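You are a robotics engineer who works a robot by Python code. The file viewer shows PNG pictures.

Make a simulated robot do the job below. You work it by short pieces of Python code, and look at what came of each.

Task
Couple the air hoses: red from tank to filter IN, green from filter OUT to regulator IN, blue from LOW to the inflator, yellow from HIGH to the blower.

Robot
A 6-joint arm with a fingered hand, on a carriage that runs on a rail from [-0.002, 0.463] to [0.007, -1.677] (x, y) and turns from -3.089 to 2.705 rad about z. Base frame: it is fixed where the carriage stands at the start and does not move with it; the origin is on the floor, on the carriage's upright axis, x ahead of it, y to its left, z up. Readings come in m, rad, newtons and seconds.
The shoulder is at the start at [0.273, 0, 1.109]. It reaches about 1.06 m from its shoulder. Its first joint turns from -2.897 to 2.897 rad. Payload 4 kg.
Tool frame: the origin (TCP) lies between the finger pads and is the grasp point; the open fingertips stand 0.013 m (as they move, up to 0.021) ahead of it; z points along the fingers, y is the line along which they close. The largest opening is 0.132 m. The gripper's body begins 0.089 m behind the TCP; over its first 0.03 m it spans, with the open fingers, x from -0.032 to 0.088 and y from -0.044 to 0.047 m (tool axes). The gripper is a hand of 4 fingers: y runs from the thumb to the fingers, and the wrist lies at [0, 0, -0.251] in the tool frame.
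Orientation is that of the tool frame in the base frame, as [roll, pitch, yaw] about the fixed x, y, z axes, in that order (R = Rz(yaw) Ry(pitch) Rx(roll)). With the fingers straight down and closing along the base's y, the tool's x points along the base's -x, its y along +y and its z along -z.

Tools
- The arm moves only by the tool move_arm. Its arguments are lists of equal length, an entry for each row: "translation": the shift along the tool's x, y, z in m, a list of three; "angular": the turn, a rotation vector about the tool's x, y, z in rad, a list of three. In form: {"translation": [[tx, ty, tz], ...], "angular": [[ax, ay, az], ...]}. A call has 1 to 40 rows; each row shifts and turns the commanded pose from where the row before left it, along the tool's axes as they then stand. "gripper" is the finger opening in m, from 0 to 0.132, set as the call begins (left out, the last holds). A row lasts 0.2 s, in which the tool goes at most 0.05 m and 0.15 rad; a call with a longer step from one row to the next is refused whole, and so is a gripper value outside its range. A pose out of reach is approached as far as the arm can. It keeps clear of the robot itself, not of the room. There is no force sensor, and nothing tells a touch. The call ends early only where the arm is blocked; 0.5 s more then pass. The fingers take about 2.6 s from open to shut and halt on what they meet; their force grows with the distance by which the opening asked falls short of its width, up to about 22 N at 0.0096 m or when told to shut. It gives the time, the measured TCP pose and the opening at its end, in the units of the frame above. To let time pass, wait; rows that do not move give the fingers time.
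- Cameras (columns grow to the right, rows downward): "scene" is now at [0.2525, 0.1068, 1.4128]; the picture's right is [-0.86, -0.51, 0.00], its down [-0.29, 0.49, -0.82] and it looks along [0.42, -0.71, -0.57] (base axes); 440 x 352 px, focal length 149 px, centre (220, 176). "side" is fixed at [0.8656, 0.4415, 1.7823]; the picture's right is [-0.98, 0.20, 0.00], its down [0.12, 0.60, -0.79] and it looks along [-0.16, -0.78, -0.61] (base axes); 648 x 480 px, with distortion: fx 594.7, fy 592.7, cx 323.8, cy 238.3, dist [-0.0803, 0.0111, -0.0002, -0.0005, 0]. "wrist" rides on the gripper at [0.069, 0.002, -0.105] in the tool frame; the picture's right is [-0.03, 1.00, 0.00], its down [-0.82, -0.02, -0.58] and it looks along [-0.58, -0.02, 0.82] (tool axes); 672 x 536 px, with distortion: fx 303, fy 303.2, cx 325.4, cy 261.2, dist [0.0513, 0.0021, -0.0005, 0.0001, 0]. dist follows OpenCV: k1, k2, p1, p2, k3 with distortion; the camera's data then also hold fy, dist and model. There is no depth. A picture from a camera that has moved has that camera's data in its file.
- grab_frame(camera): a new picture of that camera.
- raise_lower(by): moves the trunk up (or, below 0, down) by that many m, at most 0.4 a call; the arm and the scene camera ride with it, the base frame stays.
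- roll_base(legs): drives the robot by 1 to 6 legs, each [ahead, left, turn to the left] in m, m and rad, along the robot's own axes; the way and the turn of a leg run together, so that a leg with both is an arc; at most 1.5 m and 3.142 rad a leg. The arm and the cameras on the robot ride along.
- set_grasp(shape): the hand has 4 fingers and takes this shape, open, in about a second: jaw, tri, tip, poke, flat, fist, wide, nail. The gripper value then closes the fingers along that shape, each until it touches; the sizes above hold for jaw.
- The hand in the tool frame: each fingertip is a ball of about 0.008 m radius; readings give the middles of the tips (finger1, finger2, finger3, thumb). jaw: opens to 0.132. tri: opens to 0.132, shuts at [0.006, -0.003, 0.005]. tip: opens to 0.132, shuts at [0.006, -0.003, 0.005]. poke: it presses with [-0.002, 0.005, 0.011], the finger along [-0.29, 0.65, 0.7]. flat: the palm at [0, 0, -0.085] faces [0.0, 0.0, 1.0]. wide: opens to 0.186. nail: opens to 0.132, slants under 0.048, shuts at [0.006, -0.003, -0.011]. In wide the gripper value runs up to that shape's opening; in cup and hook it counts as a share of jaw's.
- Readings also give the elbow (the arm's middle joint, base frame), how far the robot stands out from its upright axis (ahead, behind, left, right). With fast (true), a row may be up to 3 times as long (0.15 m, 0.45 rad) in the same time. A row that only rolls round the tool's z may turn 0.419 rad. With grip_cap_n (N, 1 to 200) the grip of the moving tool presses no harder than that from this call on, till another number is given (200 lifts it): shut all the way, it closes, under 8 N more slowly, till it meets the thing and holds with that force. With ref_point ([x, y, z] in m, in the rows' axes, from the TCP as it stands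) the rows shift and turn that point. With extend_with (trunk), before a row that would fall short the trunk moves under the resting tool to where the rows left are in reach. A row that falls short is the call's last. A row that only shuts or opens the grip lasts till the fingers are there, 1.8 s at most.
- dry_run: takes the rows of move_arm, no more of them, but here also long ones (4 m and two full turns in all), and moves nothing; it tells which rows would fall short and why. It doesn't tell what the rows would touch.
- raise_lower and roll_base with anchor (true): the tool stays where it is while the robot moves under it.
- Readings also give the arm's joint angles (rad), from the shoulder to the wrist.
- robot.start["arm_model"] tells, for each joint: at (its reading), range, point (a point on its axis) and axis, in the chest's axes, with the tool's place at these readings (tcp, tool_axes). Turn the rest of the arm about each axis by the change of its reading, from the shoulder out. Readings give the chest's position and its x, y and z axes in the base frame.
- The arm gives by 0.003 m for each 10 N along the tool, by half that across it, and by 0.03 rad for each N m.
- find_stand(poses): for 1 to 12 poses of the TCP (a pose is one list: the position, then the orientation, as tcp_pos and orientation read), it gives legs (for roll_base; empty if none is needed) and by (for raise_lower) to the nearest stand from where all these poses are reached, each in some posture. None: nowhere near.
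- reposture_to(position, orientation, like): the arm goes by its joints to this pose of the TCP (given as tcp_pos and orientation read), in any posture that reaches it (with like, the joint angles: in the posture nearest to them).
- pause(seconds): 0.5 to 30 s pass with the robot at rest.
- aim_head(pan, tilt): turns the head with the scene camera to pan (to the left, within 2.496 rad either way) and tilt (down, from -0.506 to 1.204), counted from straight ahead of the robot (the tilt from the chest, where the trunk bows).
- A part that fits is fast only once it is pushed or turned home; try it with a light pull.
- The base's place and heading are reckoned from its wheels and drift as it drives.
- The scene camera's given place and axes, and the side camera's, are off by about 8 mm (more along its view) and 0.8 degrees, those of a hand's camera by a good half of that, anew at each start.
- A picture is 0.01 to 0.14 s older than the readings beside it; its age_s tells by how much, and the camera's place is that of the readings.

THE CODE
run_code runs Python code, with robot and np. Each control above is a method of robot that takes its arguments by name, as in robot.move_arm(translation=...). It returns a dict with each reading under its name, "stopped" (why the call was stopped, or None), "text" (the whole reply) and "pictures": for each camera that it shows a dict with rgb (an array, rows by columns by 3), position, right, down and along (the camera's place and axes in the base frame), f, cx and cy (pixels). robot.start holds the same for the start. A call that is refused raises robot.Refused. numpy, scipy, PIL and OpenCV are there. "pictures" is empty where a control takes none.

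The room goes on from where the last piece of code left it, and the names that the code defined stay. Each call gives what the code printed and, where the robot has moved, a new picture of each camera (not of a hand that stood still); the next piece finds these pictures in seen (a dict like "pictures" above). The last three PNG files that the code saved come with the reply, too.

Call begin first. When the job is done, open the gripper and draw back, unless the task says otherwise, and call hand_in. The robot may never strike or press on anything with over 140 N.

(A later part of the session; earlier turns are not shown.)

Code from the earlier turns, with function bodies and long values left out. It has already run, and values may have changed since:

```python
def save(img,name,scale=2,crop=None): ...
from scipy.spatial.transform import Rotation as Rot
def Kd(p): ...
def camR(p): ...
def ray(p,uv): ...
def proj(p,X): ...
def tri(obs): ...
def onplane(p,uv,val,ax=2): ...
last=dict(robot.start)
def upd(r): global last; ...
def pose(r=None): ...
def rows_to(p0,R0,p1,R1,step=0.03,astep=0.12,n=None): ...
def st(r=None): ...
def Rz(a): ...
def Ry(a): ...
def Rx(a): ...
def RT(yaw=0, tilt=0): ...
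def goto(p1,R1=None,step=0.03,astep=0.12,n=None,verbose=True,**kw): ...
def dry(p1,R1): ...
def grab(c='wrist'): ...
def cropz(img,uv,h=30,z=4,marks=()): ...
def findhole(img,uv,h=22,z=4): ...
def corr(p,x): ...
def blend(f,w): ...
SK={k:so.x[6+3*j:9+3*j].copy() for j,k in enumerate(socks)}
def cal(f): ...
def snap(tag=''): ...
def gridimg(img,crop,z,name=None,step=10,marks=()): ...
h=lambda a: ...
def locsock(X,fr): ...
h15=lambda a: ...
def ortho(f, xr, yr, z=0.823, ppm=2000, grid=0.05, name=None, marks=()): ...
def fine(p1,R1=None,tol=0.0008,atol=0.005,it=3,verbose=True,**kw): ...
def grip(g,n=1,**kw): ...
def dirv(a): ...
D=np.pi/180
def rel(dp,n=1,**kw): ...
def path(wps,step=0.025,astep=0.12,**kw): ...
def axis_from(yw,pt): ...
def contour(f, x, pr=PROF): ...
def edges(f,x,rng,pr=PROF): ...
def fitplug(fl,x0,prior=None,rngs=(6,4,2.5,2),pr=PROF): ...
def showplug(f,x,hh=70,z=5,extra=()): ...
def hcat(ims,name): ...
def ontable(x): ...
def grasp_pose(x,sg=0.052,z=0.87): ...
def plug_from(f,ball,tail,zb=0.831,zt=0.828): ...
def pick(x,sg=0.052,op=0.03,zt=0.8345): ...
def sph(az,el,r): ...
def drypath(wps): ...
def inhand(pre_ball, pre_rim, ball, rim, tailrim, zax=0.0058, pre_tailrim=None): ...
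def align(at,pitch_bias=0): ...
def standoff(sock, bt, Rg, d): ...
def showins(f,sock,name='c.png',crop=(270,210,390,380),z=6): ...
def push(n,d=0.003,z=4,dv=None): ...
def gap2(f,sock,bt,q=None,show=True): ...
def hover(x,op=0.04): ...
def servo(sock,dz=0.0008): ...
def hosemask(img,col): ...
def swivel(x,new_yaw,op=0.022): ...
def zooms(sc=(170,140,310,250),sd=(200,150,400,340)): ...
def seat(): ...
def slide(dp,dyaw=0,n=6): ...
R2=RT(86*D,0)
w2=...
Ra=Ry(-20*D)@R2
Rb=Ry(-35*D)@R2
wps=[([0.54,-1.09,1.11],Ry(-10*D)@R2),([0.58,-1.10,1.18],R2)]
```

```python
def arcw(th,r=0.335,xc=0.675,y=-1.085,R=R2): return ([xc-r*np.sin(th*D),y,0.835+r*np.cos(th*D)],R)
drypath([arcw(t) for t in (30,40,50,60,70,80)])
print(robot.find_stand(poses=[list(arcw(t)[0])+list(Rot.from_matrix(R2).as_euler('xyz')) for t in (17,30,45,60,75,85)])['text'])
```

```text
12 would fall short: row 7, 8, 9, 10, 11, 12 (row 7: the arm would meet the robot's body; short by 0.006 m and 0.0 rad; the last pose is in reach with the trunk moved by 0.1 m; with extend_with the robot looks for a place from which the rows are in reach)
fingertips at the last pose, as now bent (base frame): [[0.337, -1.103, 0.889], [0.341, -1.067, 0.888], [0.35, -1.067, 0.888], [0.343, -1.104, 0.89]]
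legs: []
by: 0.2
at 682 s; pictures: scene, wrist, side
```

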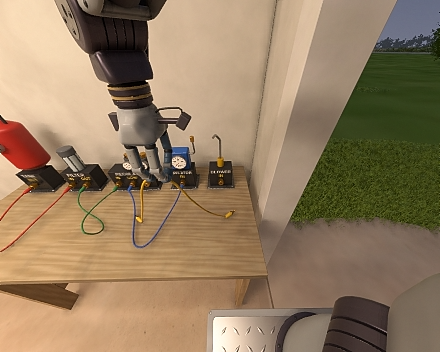

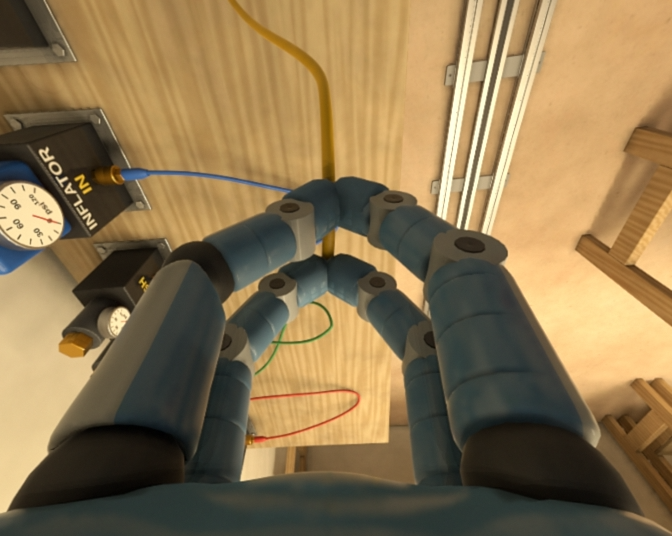

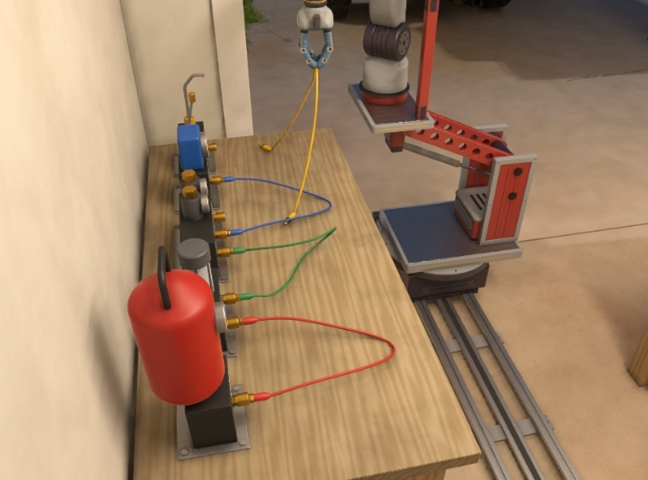

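```python
r=upd(robot.raise_lower(by=0.18,anchor=True)); st(); print(last['chest position'],last['trunk travel left (down, up)'])
drypath([arcw(t) for t in (30,40,50,60,70,80)])
```

```text
t 687.8 p [0.5801, -1.101, 1.1796] o [3.14, 0.003, -1.641] gap 0.0002 q [-0.627, 0.497, 0.0, 1.778, 0.005, 0.866, -2.45] base [0.0045, -1.4179, -0.001]
[0.1359, -1.4231, 1.2919] [-0.605, 0.024]
12 every row is in reach
fingertips at the last pose, as now bent (base frame): [[0.337, -1.102, 0.89], [0.341, -1.066, 0.889], [0.35, -1.067, 0.889], [0.343, -1.103, 0.891]]
at 688 s; pictures: scene, wrist, side
```

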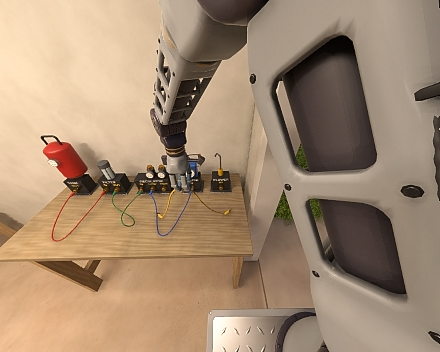

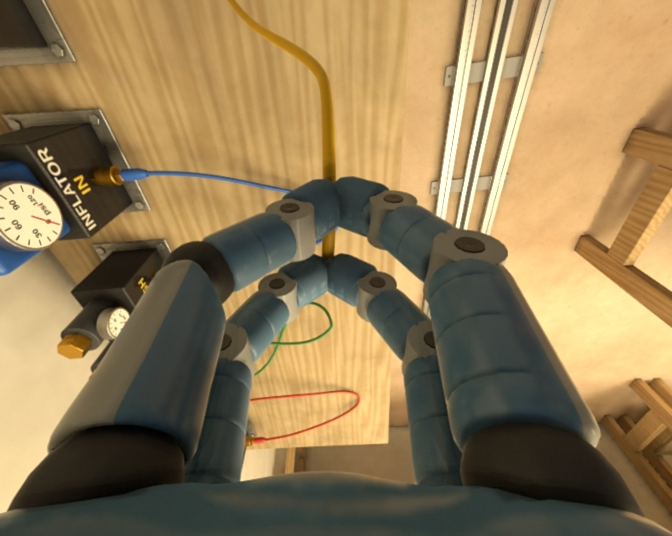

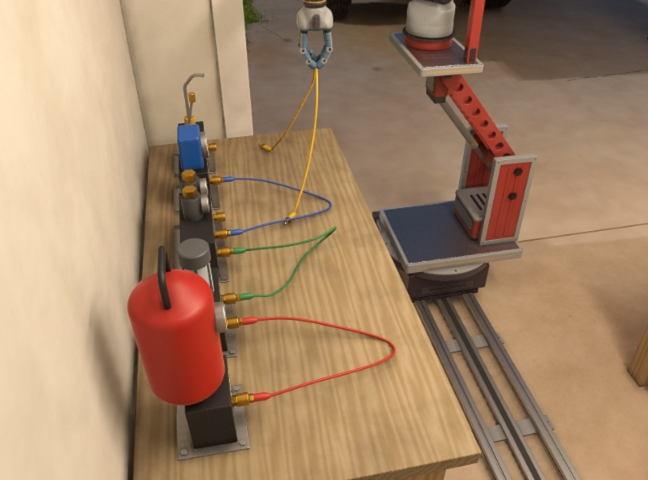

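```python
Rl=lambda a: Ry(-a*D)@R2
wps=[arcw(28,0.35,R=Rl(5)),arcw(40,0.345,R=Rl(12)),arcw(52,0.34,R=Rl(20))]
drypath(wps+[arcw(64,0.335,R=Rl(20)),arcw(76,0.335,R=Rl(20))])
path(wps,step=0.01,astep=0.04); print(last['fingertips'])
zooms(sc=(120,150,270,290),sd=(210,80,450,300))
```

```text
10 every row is in reach
fingertips at the last pose, as now bent (base frame): [[0.344, -1.102, 0.91], [0.348, -1.066, 0.91], [0.357, -1.066, 0.913], [0.349, -1.103, 0.913]]
err [-0.0011  0.0023  0.0014] [-0.0056  0.0041 -0.0025]
t 695.1 p [0.406, -1.0827, 1.0457] o [-2.797, 0.018, -1.639] gap 0.0002 q [-1.072, 0.538, 0.0, 2.339, -1.265, 0.318, -0.775] base [0.0045, -1.4179, -0.001]
[[0.0182, 0.0071, 0.0042], [-0.0184, 0.0051, 0.0065], [-0.0184, -0.0044, 0.0063], [0.0185, 0.0011, 0.0042]]
at 695 s; pictures: scene, wrist, side, d.png
```

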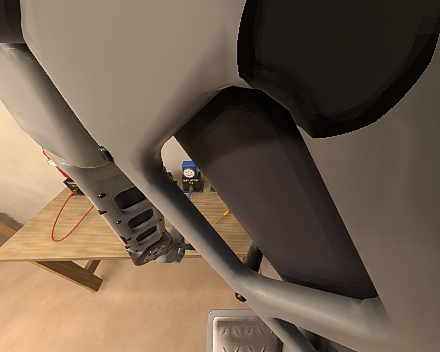

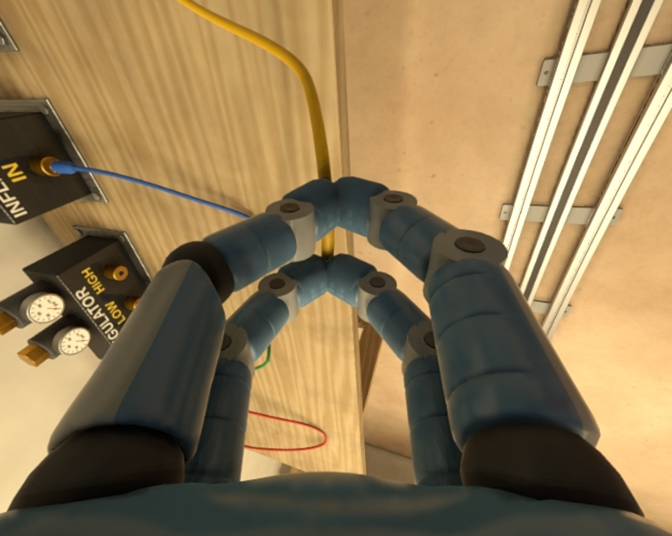

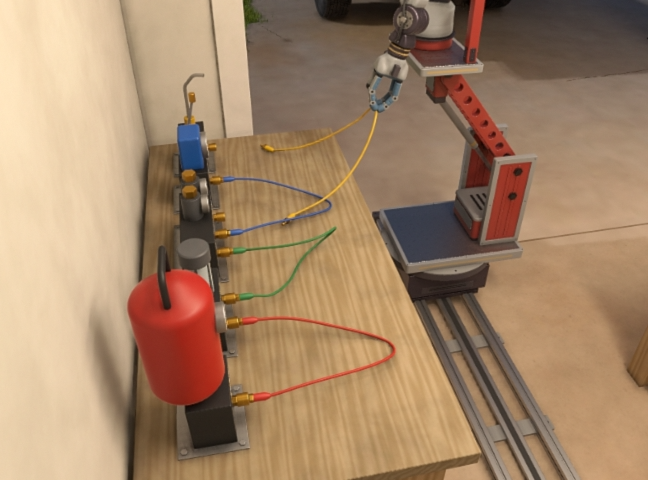

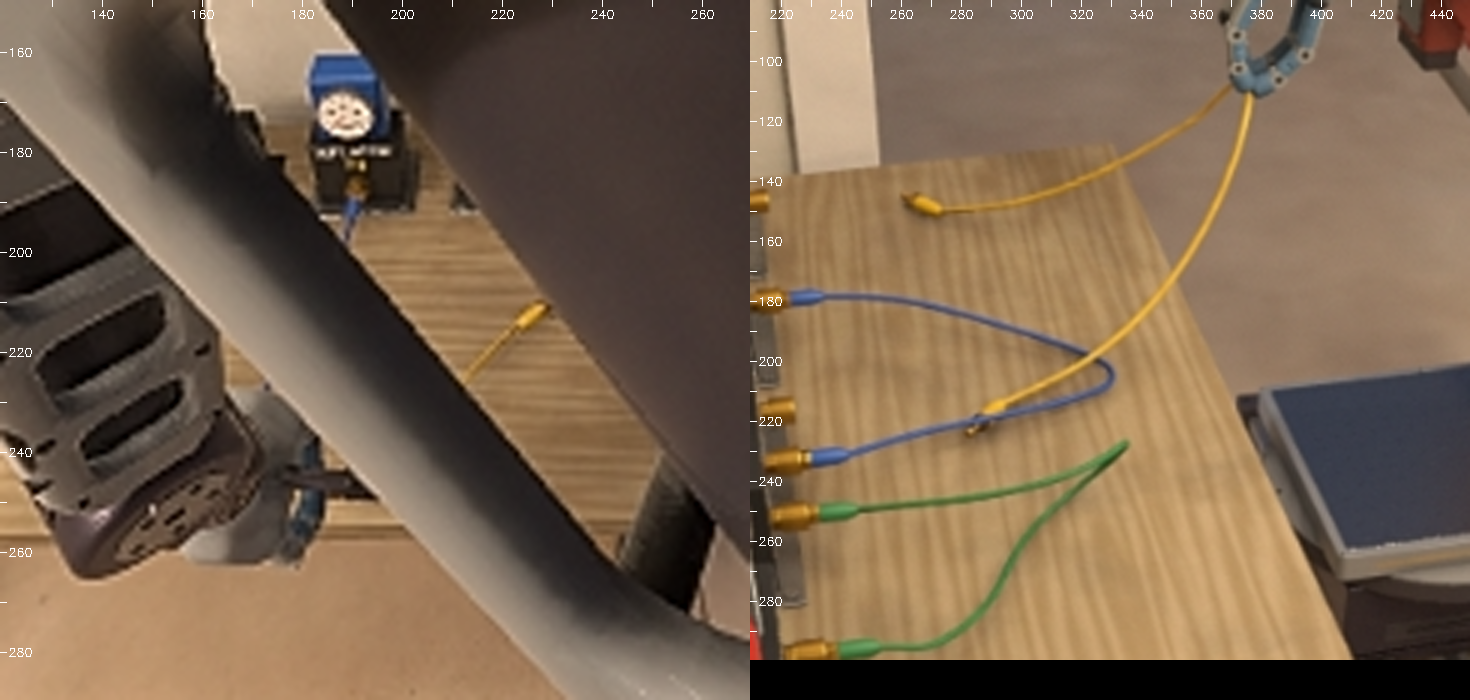

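```python
wps=[arcw(64,0.33,R=Rl(20)),arcw(76,0.325,R=Rl(20))]
path(wps,step=0.01,astep=0.04); print(last['fingertips'])
zooms(sc=(120,150,270,290),sd=(210,80,450,300))
```

```text
err [0.001  0.0003 0.0015] [ 0.0048 -0.0046 -0.0027]
t 700.6 p [0.3607, -1.0847, 0.9151] o [-2.789, 0.029, -1.639] gap 0.0002 q [-1.183, 0.887, 0.0, 2.335, -2.154, 0.391, 0.279] base [0.0045, -1.4179, -0.001]
[[0.0182, 0.0071, 0.0042], [-0.0184, 0.0051, 0.0065], [-0.0184, -0.0044, 0.0063], [0.0185, 0.0011, 0.0042]]
at 701 s; pictures: scene, wrist, side, d.png
```

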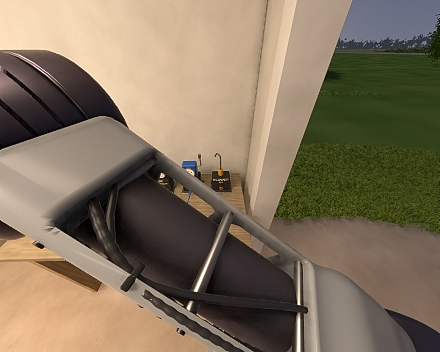

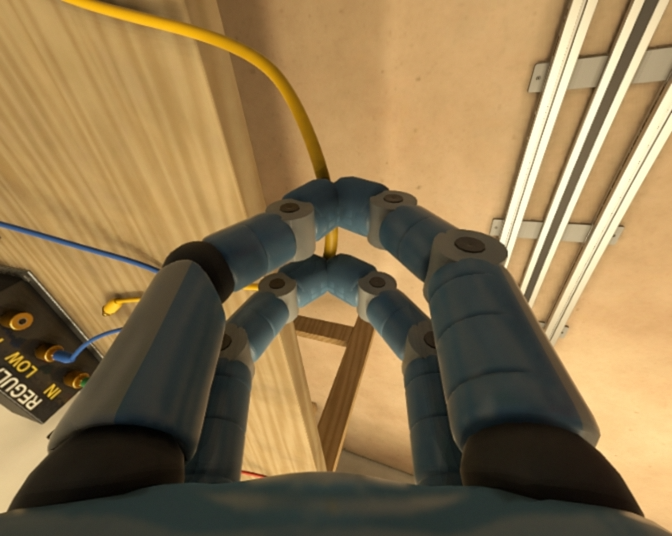

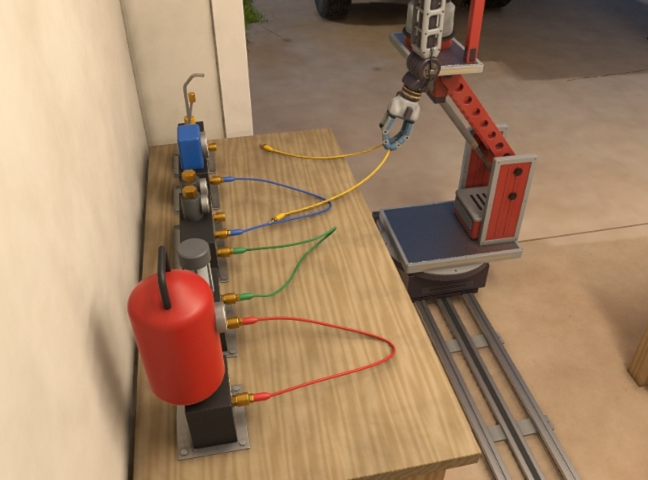

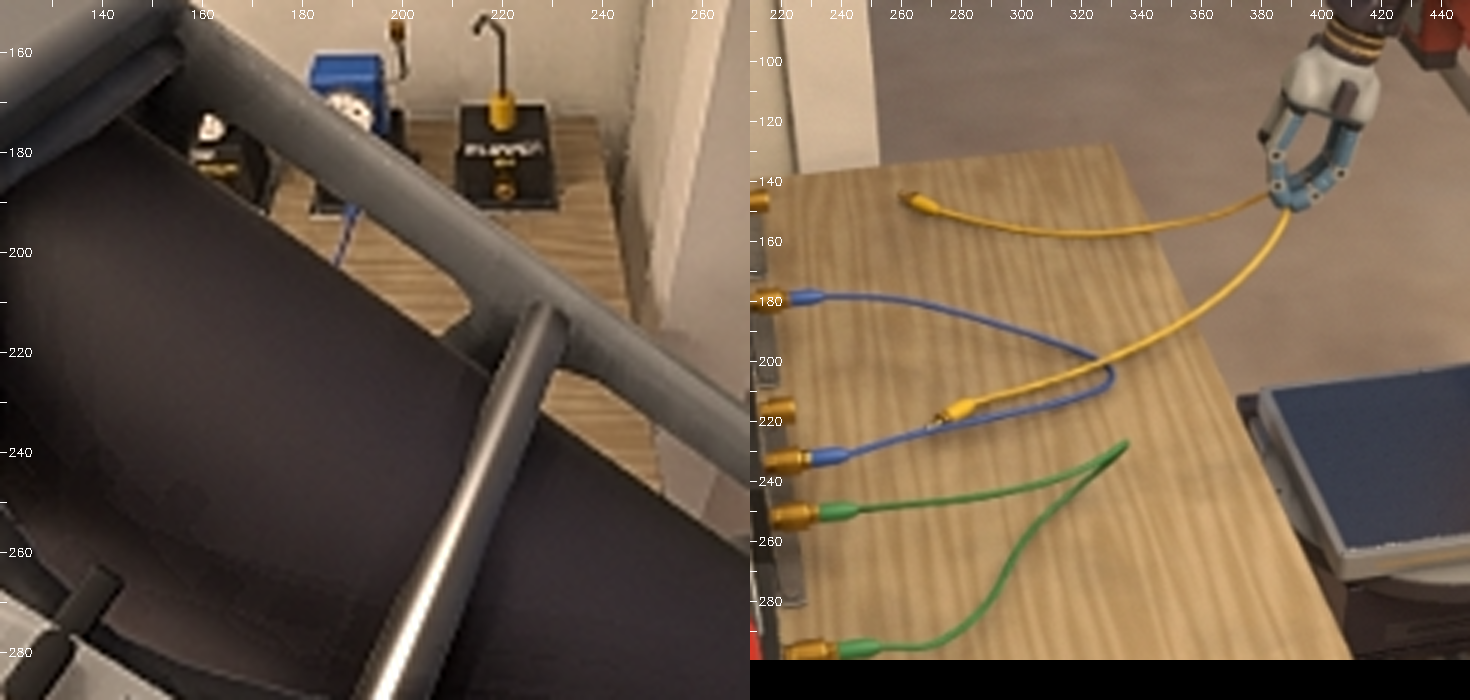

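```python
path([([0.355,-1.085,0.87],Rl(20))],step=0.01)
grip(0.012); grip(0.05); upd(robot.pause(seconds=1.0))
zooms(sc=(120,150,270,290),sd=(210,80,450,300))
```

```text
err [ 0.0009 -0.001  -0.0032] [-0.0007  0.0017  0.0025]
t 704.1 p [0.3559, -1.086, 0.8668] o [-2.795, 0.023, -1.634] gap 0.0002 q [-1.192, 1.011, 0.0, 2.286, -2.281, 0.429, 0.422] base [0.0045, -1.4179, -0.001]
gap 0.0111 [[0.0183, 0.0143, 0.0048], [-0.0181, 0.0139, 0.0054], [-0.0182, -0.0138, 0.0053], [0.0189, -0.0131, 0.0052]]
gap 0.0484 [[0.0178, 0.0338, 0.0052], [-0.0181, 0.0329, 0.0055], [-0.0175, -0.0338, 0.0053], [0.0183, -0.0328, 0.006]]
at 707 s; pictures: scene, wrist, side, d.png
```

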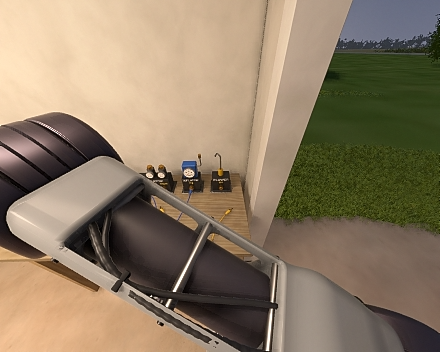

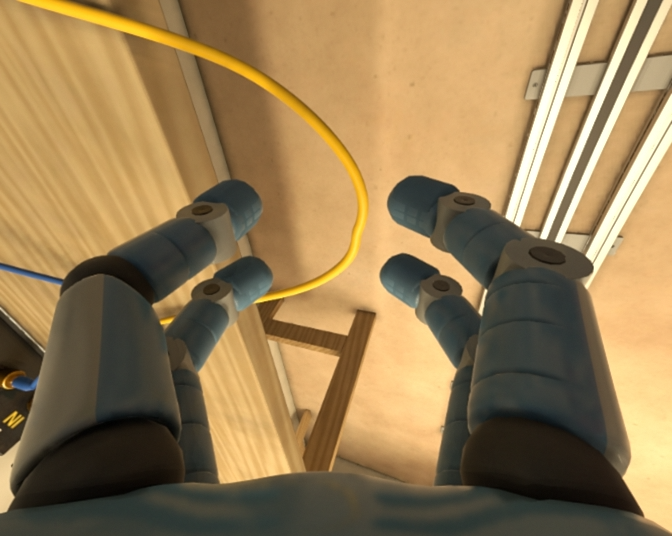

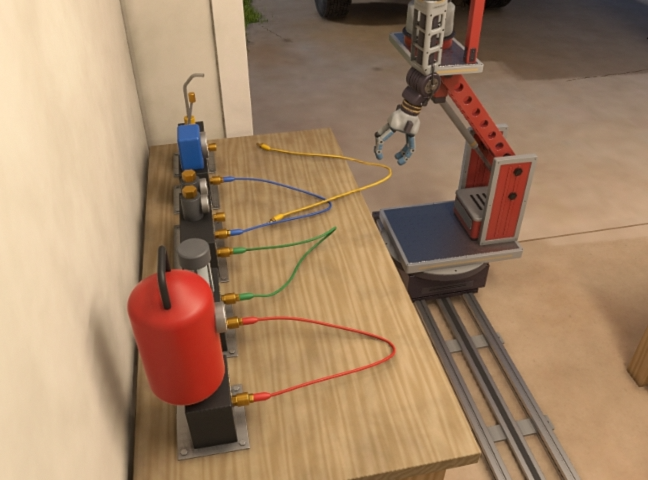

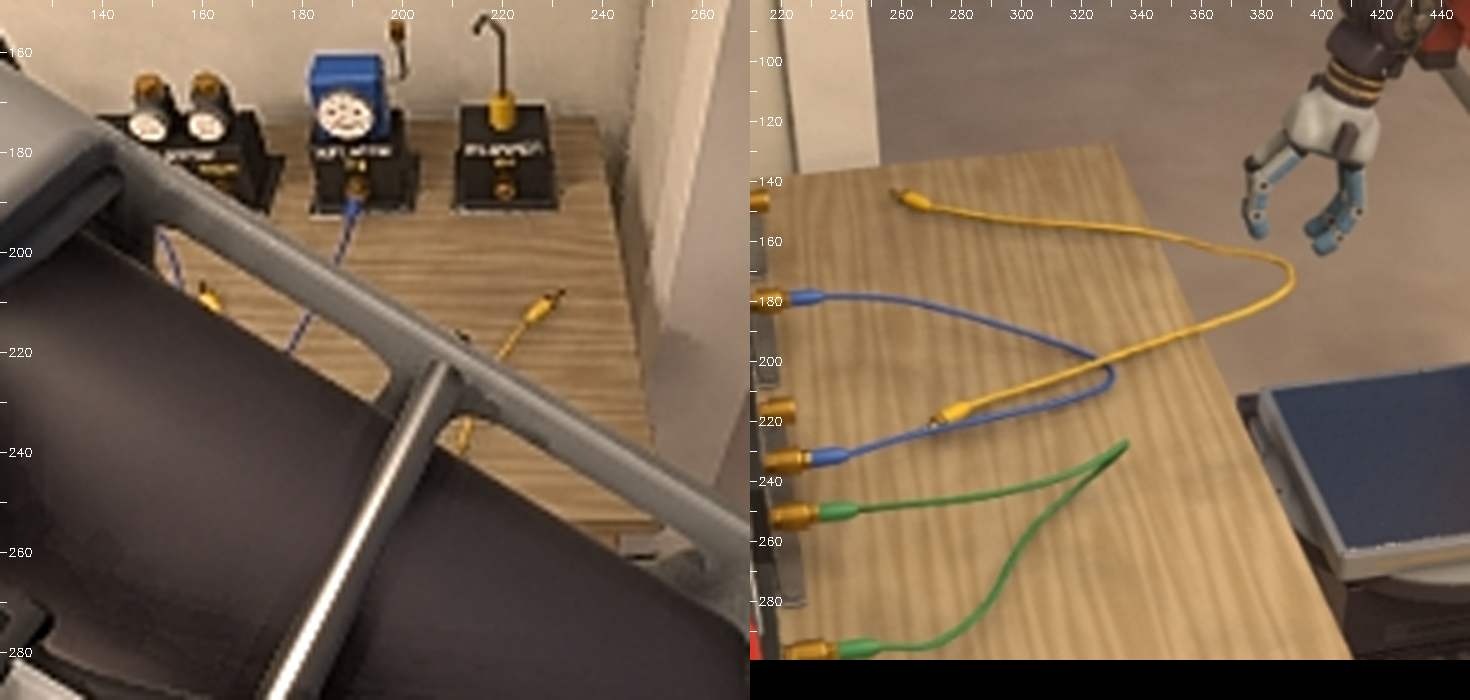

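```python
wps=[arcw(76,0.325,R=Rl(20)),arcw(64,0.33,R=Rl(20)),arcw(52,0.34,R=Rl(20)),arcw(40,0.345,R=Rl(12)),([0.60,-1.12,1.08],R2)]
path(wps,step=0.02,astep=0.08)
path([([0.68,-1.25,1.02],RT(-35*D,0))],step=0.02,astep=0.12)
r=upd(robot.raise_lower(by=-0.18,anchor=True)); st(); print(last['chest position'],last['trunk travel left (down, up)'])
sc=grab('scene'); f=snap()
```

```text
err [-0.0002 -0.0005  0.001 ] [ 0.0003  0.0046 -0.0004]
t 712.2 p [0.5998, -1.1205, 1.081] o [3.137, 0.0, -1.641] gap 0.0489 q [-0.579, 0.656, 0.0, 1.813, 0.007, 0.675, -2.499] base [0.0045, -1.4179, -0.001]
err [-0.0006  0.0001 -0.001 ] [ 0.0007 -0.0017  0.0013]
t 716.3 p [0.6794, -1.2499, 1.019] o [3.14, 0.001, 2.532] gap 0.0489 q [-0.311, 0.789, 0.0, 1.763, 0.0, 0.588, -0.653] base [0.0045, -1.4179, -0.001]
t 719.6 p [0.6791, -1.2502, 1.0192] o [3.138, 0.002, 2.536] gap 0.0489 q [-0.412, 0.25, 0.0, 2.114, -0.002, 0.777, -0.555] base [0.0045, -1.4179, -0.001]
[0.2785, -1.4228, 1.1102] [-0.425, 0.204]
at 720 s; pictures: scene, wrist, side
```

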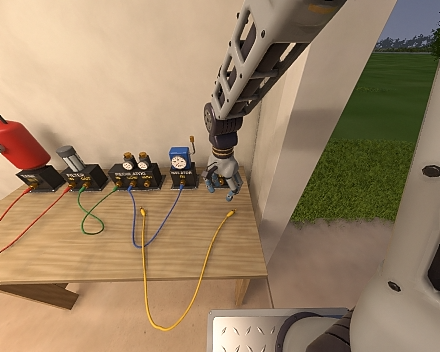

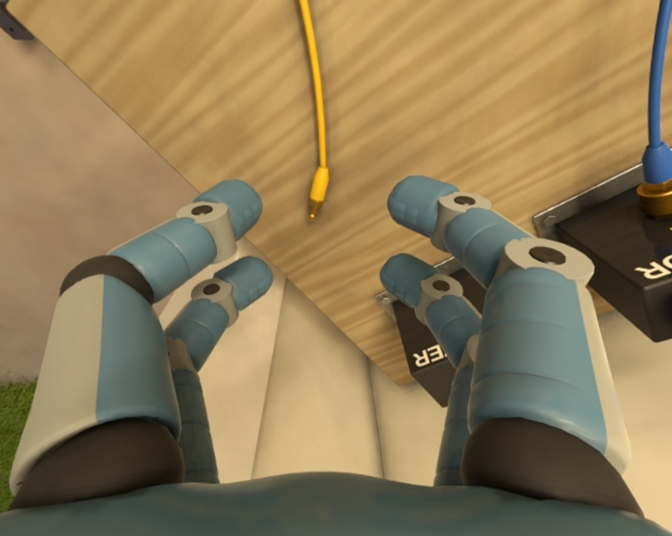

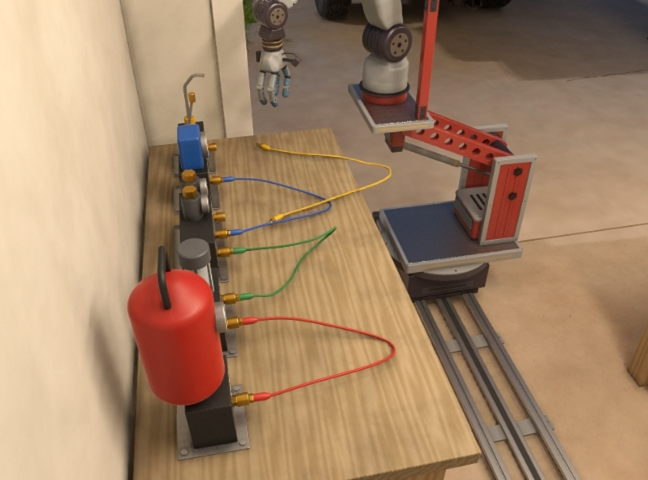

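```python
x=plug_from(f,[313,214],[324,167],0.8285,0.8285)
f=hover(x)
```

```text
ball [ 0.7357 -1.3074  0.8285] tail [ 0.7013 -1.268   0.8285] len 0.0523619023297984 yaw -48.882382244611854
err [ 0.0005  0.0002 -0.001 ] [ 0.0009 -0.0026 -0.0024]
t 720.6 p [0.7045, -1.2709, 0.939] o [3.139, 0.001, 2.286] gap 0.0489 q [-0.346, 0.415, 0.0, 2.135, -0.002, 0.586, -0.37] base [0.0045, -1.4179, -0.001]
gap 0.0393 [[0.0182, 0.0277, 0.0042], [-0.0173, 0.0284, 0.0049], [-0.0181, -0.0285, 0.0052], [0.0187, -0.0279, 0.0042]]
err [-0.0007  0.0002  0.0035] [-0.0009  0.004   0.0006]
t 723.3 p [0.7033, -1.2709, 0.8735] o [-3.138, -0.002, 2.289] gap 0.0391 q [-0.344, 0.559, 0.0, 2.15, 0.003, 0.438, -0.377] base [0.0045, -1.4179, -0.001]
at 723 s; pictures: scene, wrist, side, c.png
```

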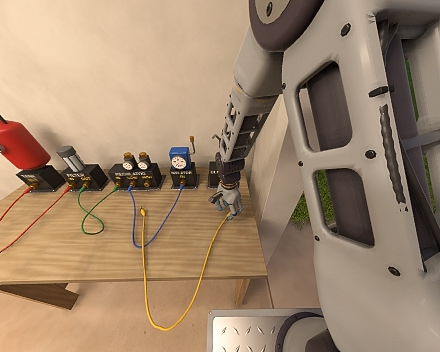

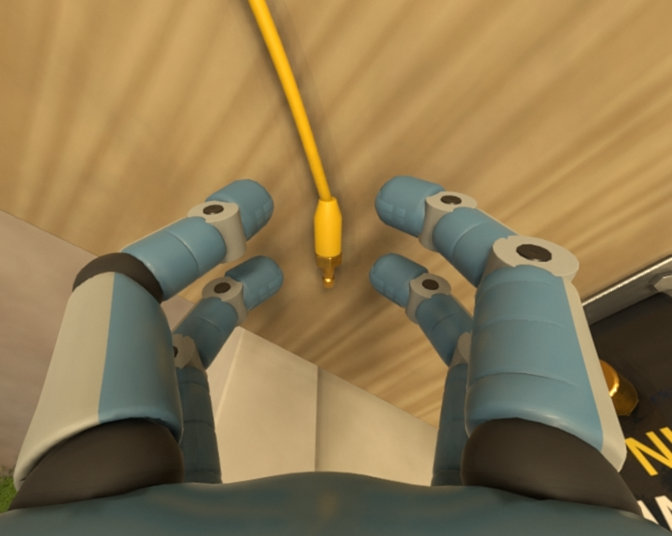

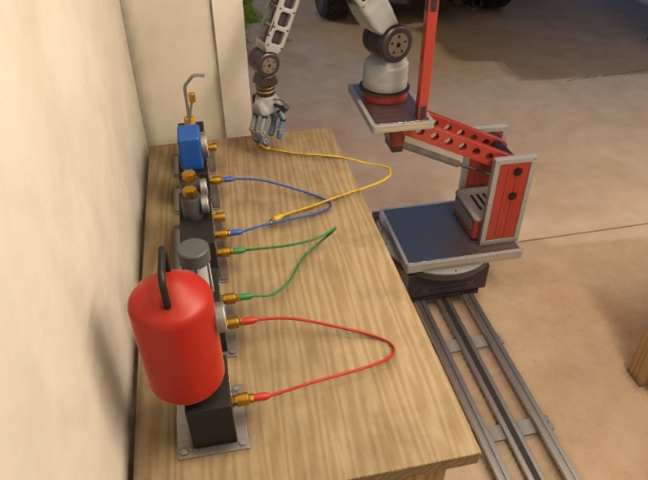

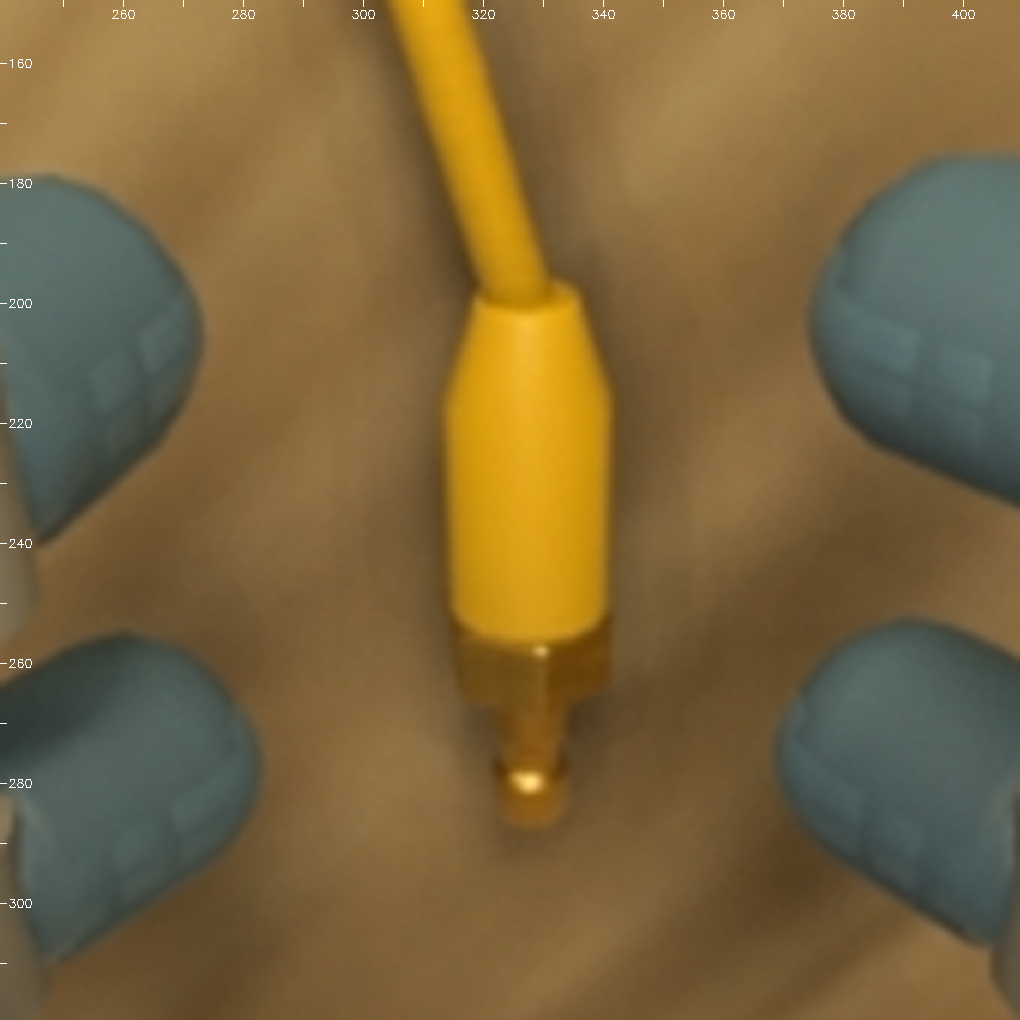

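```python
x=plug_from(f,[328,281],[327.5,198],0.8285,0.8285)
a,b,c=pick(x,sg=0.055)
hcat([gridimg(f['rgb'],(280,200,380,345),6) for f in (a,b,c)],'c.png')
```

```text
ball [ 0.7375 -1.3104  0.8285] tail [ 0.7005 -1.2674  0.8285] len 0.05674262793062556 yaw -49.22139423209285
gap 0.0302 [[0.0184, 0.0222, 0.0051], [-0.0181, 0.0221, 0.0056], [-0.0183, -0.0225, 0.0052], [0.0189, -0.023, 0.005]]
err [0.0002 0.0003 0.0004] [-0.0011 -0.0002 -0.0035]
t 725.9 p [0.7043, -1.2712, 0.8484] o [-3.141, 0.001, 2.279] gap 0.0305 q [-0.344, 0.609, 0.0, 2.15, 0.0, 0.382, -0.365] base [0.0045, -1.4179, -0.001]
t 726.8 p [0.7049, -1.2715, 0.8333] o [-3.141, 0.001, 2.279] gap 0.0306 q [-0.344, 0.641, 0.0, 2.149, -0.002, 0.351, -0.365] base [0.0045, -1.4179, -0.001]
gap 0.0039 [[0.0187, 0.01, 0.0061], [-0.0176, 0.0152, 0.0063], [-0.0186, -0.0156, 0.0046], [0.0184, -0.0099, 0.006]]
gap 0.0024 [[0.0178, 0.0081, 0.0059], [-0.0184, 0.0122, 0.0052], [-0.0177, -0.0121, 0.0046], [0.0184, -0.0099, 0.006]]
t 729.8 p [0.706, -1.271, 0.8567] o [3.137, 0.004, 2.28] gap 0.0024 q [-0.346, 0.59, 0.0, 2.154, -0.005, 0.393, -0.361] base [0.0045, -1.4179, -0.001]
at 730 s; pictures: scene, wrist, side, c.png
```

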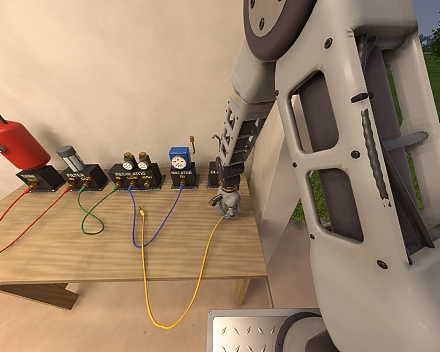

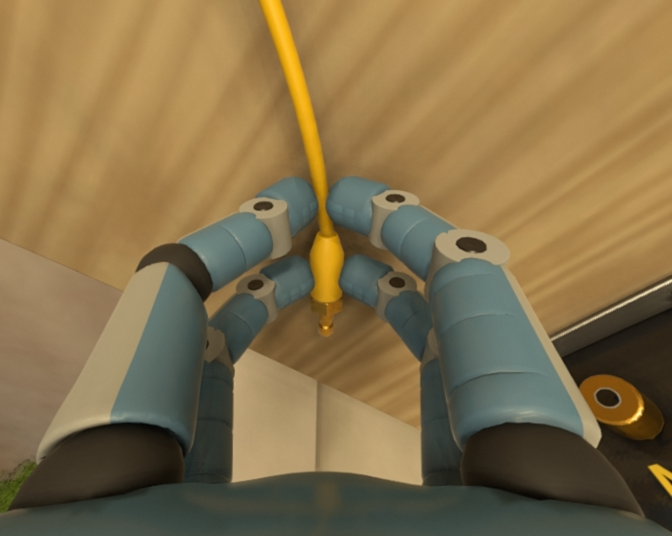

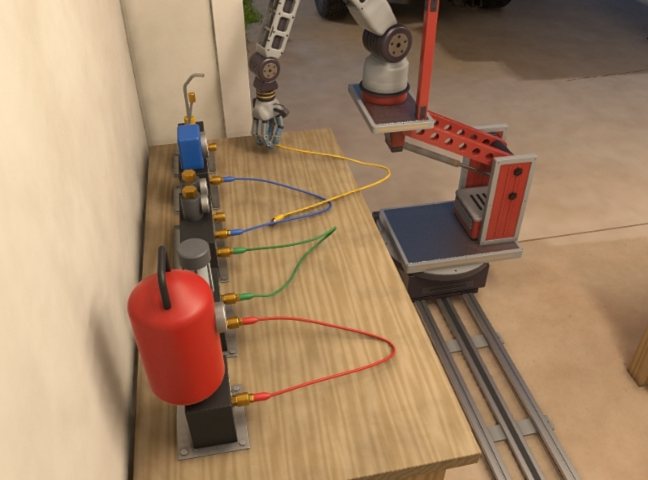

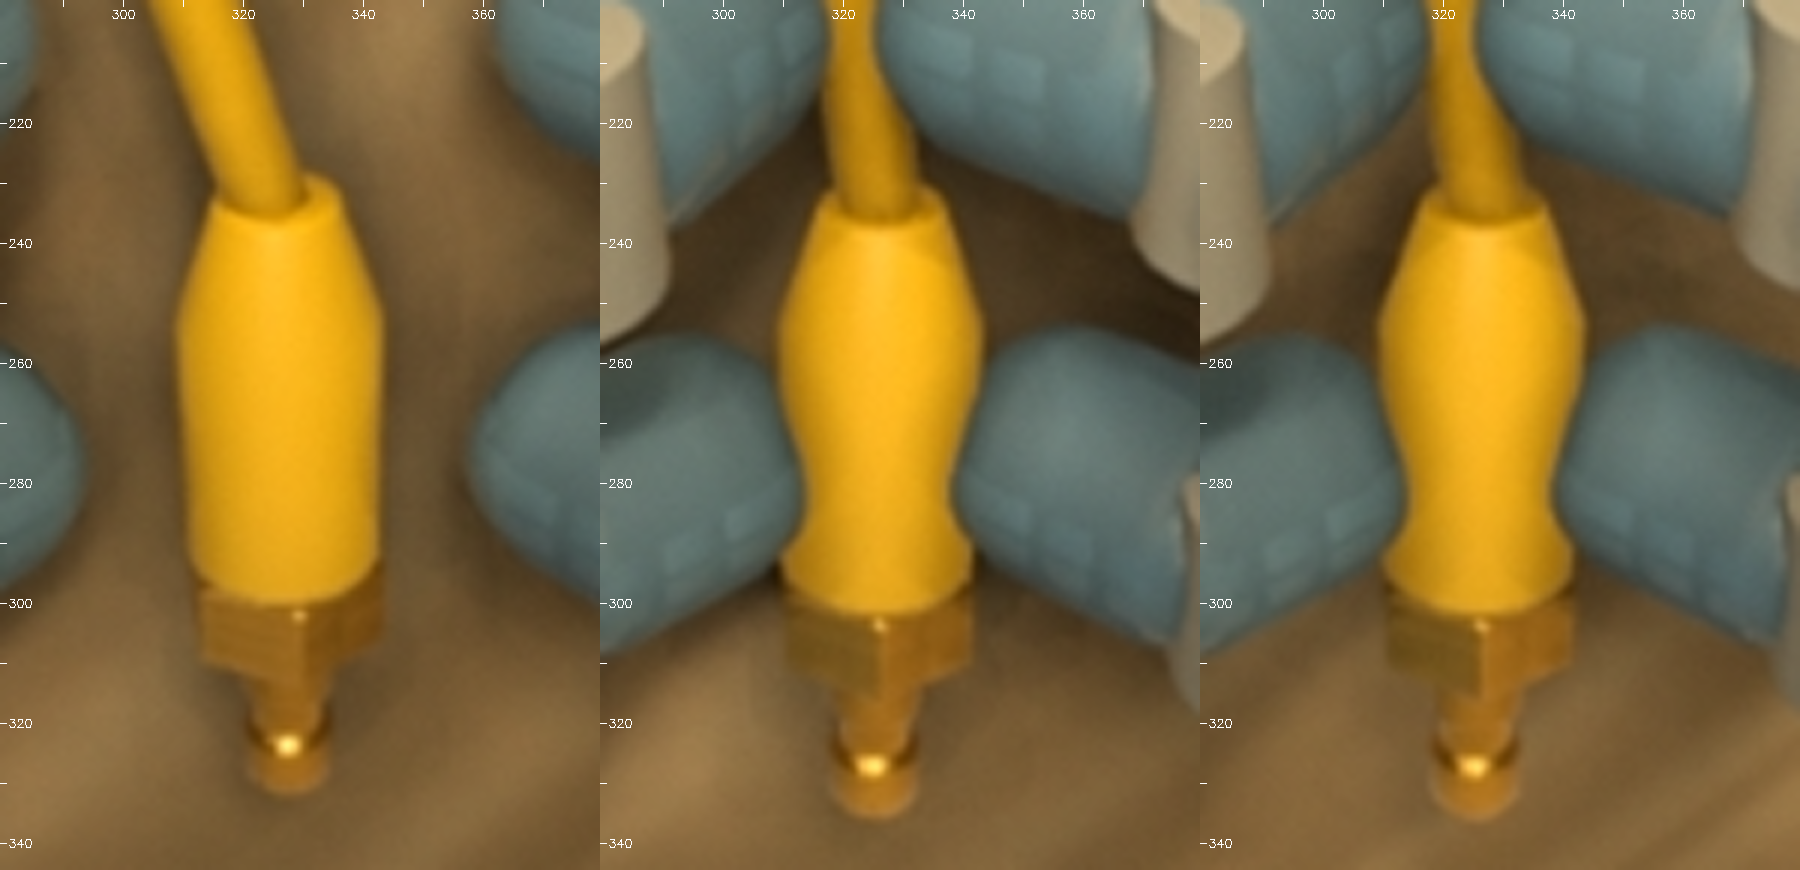

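```python
bt,at=inhand(np.array([327.6,325]),np.array([327,300.3]),np.array([325.3,329]),np.array([326,301.8]),np.array([326.3,237]),pre_tailrim=np.array([325.5,236.3]))
tilt=3*D
Ri=RT(0,tilt)@Rz(np.arctan2(at[1],-at[0])); print(Ri@at)
sock=SK['blow']
P=standoff(sock,bt,Ri,0.06); print(P, 'final TCP', standoff(sock,bt,Ri,-0.014))
path([([0.72,-1.265,0.878],RT(-35*D,0)),(P,Ri)],step=0.01,astep=0.06)
f=snap(); showins(f,sock)
sd=grab('side'); gridimg(sd['rgb'],(175,40,275,170),8,'d.png')
```

```text
pre [-0.0495 -0.0007  0.004 ] [0.3072 3.267 ] [ 0.  -0.2 -0.1  0.5  0.   0.  -0.2]
held [-0.0494 -0.0018  0.0014] [-1.2906  5.6628] [ 0.1 -0.5 -0.2  1.   0.1 -0.6 -0.1]
[ 0.9886 -0.      0.1506]
[ 0.7625 -1.2423  0.8698] final TCP [ 0.8365 -1.2423  0.8698]
err [-0.0003  0.0006 -0.0004] [ 0.0006 -0.0026  0.0001]
t 733.5 p [0.7622, -1.2417, 0.8694] o [-3.141, 0.055, -3.119] gap 0.0024 q [-0.37, 0.632, 0.0, 1.995, -0.042, 0.466, -1.189] base [0.0045, -1.4179, -0.001]
at 734 s; pictures: scene, wrist, side, c.png, d.png
```

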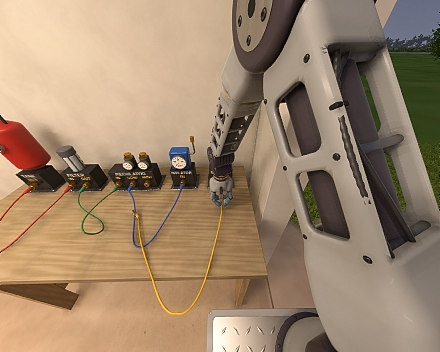

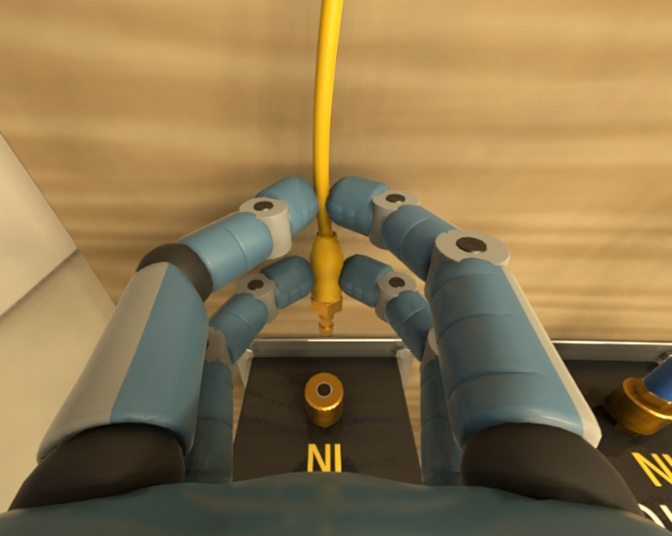

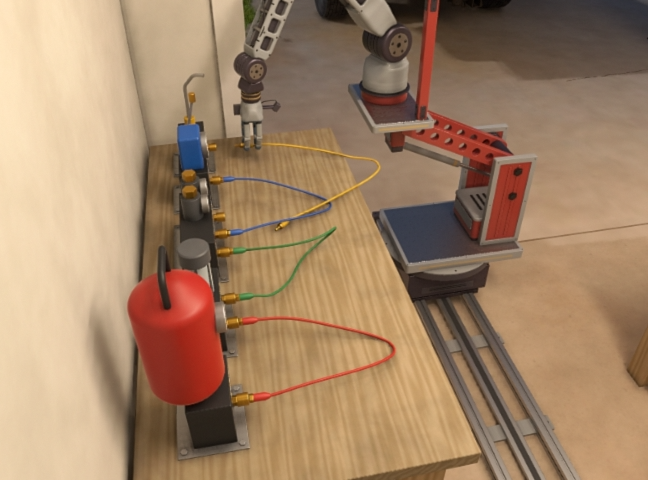

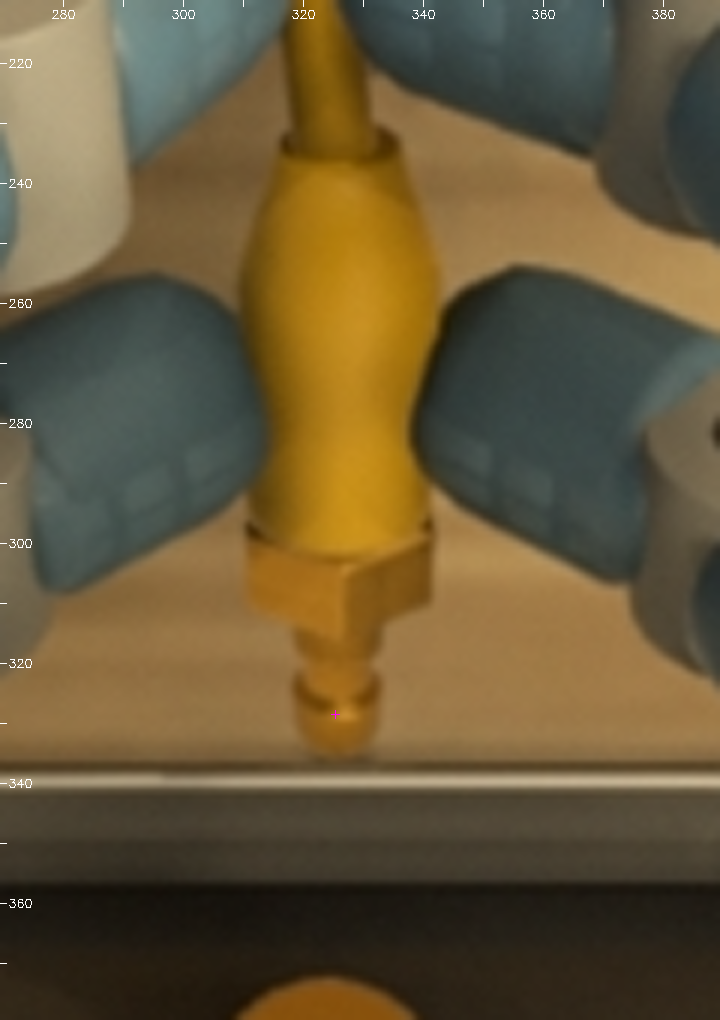

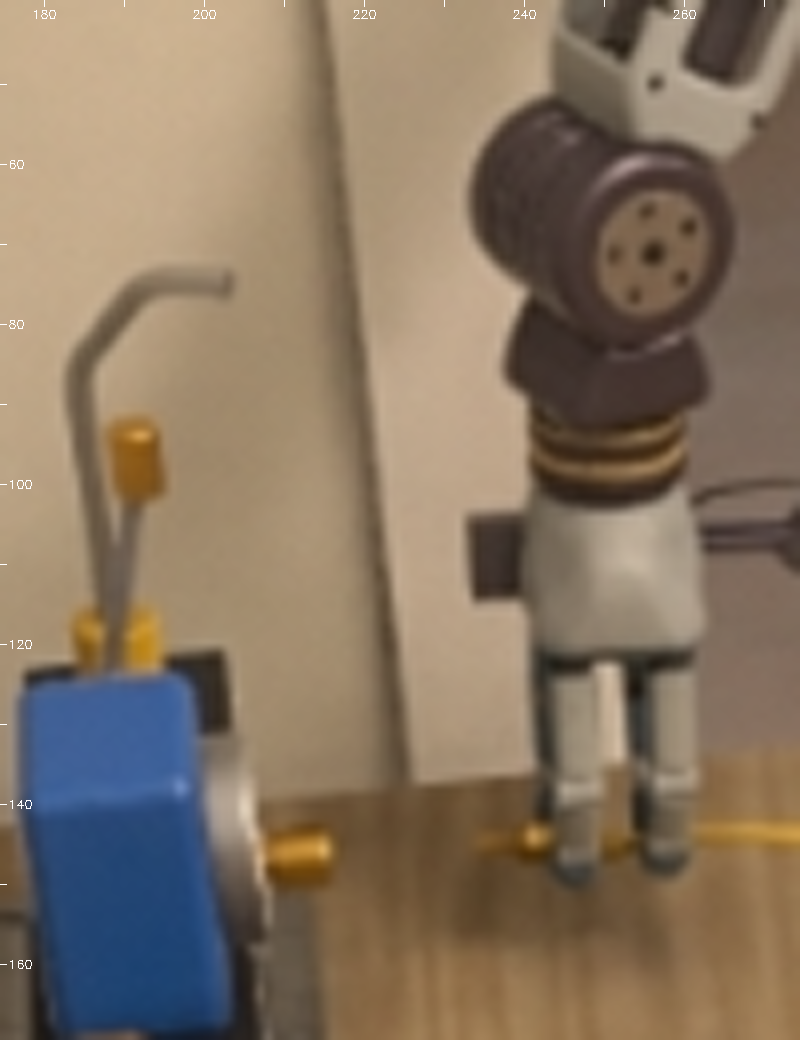

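```python
Ri=RT(0,1.2*D)@Rz(np.arctan2(at[1],-at[0]))
fine(standoff(sock,bt,Ri,0.028),Ri,step=0.01)
servo(sock)
f=snap(); g=gap2(f,sock,bt); showins(f,sock)
sd=grab('side'); gridimg(sd['rgb'],(175,40,275,170),8,'d.png')
```

```text
err [ 0.0009 -0.0008  0.0008] [-0.0082  0.0017  0.0079]
t 736.4 p [0.7954, -1.2431, 0.8721] o [-3.133, 0.019, -3.111] gap 0.0024 q [-0.346, 0.684, 0.0, 1.862, -0.028, 0.578, -1.236] base [0.0045, -1.4179, -0.001]
hole px [322.7101 358.4537] X [ 0.8731 -1.2449  0.87  ] ball [ 0.8449 -1.2438  0.8722] gap [ 0.0282 -0.0012 -0.0022]
hole px [324.8828 346.103 ] X [ 0.8729 -1.2432  0.87  ] ball [ 0.8575 -1.2431  0.8708] gap [ 0.0154 -0.0001 -0.0008]
t 737.9 p [0.8154, -1.2433, 0.8704] o [-3.133, 0.02, -3.112] gap 0.0023 q [-0.332, 0.716, 0.0, 1.799, -0.024, 0.611, -1.251] base [0.0045, -1.4179, -0.001]
Traceback (most recent call last):
  File "code139", line 4, in <module>
    f=snap(); g=gap2(f,sock,bt); showins(f,sock)
                ~~~~^^^^^^^^^^^
  File "code50", line 4, in gap2
    X=onplane(f,q,0.870,2)
  File "code2", line 26, in onplane
    o,v=ray(p,uv); return o+v*(val-o[ax])/v[ax]
        ~~~^^^^^^
  File "code2", line 13, in ray
    n=cv2.undistortPoints(np.array([[uv]],float),K,d)[0,0]
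      ~~~~~~~~~~~~~~~~~~~^^^^^^^^^^^^^^^^^^^^^^^^^^^^
cv2.error: OpenCV(4.12.0) /io/opencv/modules/calib3d/src/undistort.dispatch.cpp:538: error: (-215:Assertion failed) npoints >= 0 && src.isContinuous() && (depth == CV_32F || depth == CV_64F) in function 'undistortPoints'
at 738 s; pictures: scene, wrist, side
```

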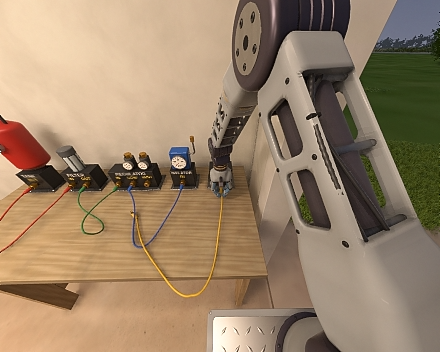

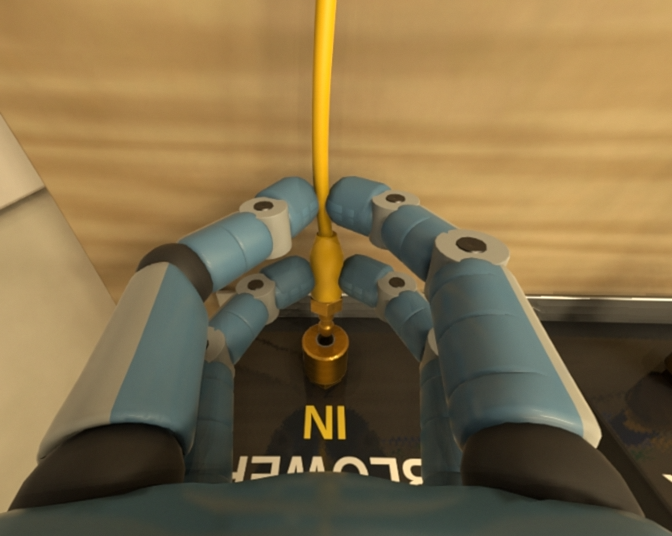

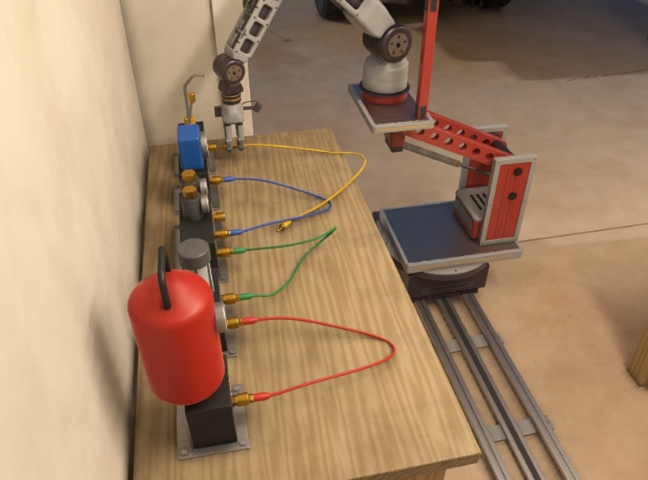

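```python
push(4)
sd=grab('side'); gridimg(sd['rgb'],(175,40,275,170),8,'d.png')
```

```text
0 moved [ 2.5 -1.1 -0.3] [-3.133, 0.022, -3.112] 0.0023
1 moved [4.9 0.2 0.9] [-3.133, 0.022, -3.112] 0.0023
2 moved [8.1 0.9 1.1] [-3.133, 0.022, -3.112] 0.0023
3 moved [ 7.7 -0.2  1.2] [-3.13, 0.019, -3.111] 0.0023
at 740 s; pictures: scene, wrist, side, c.png, d.png
```

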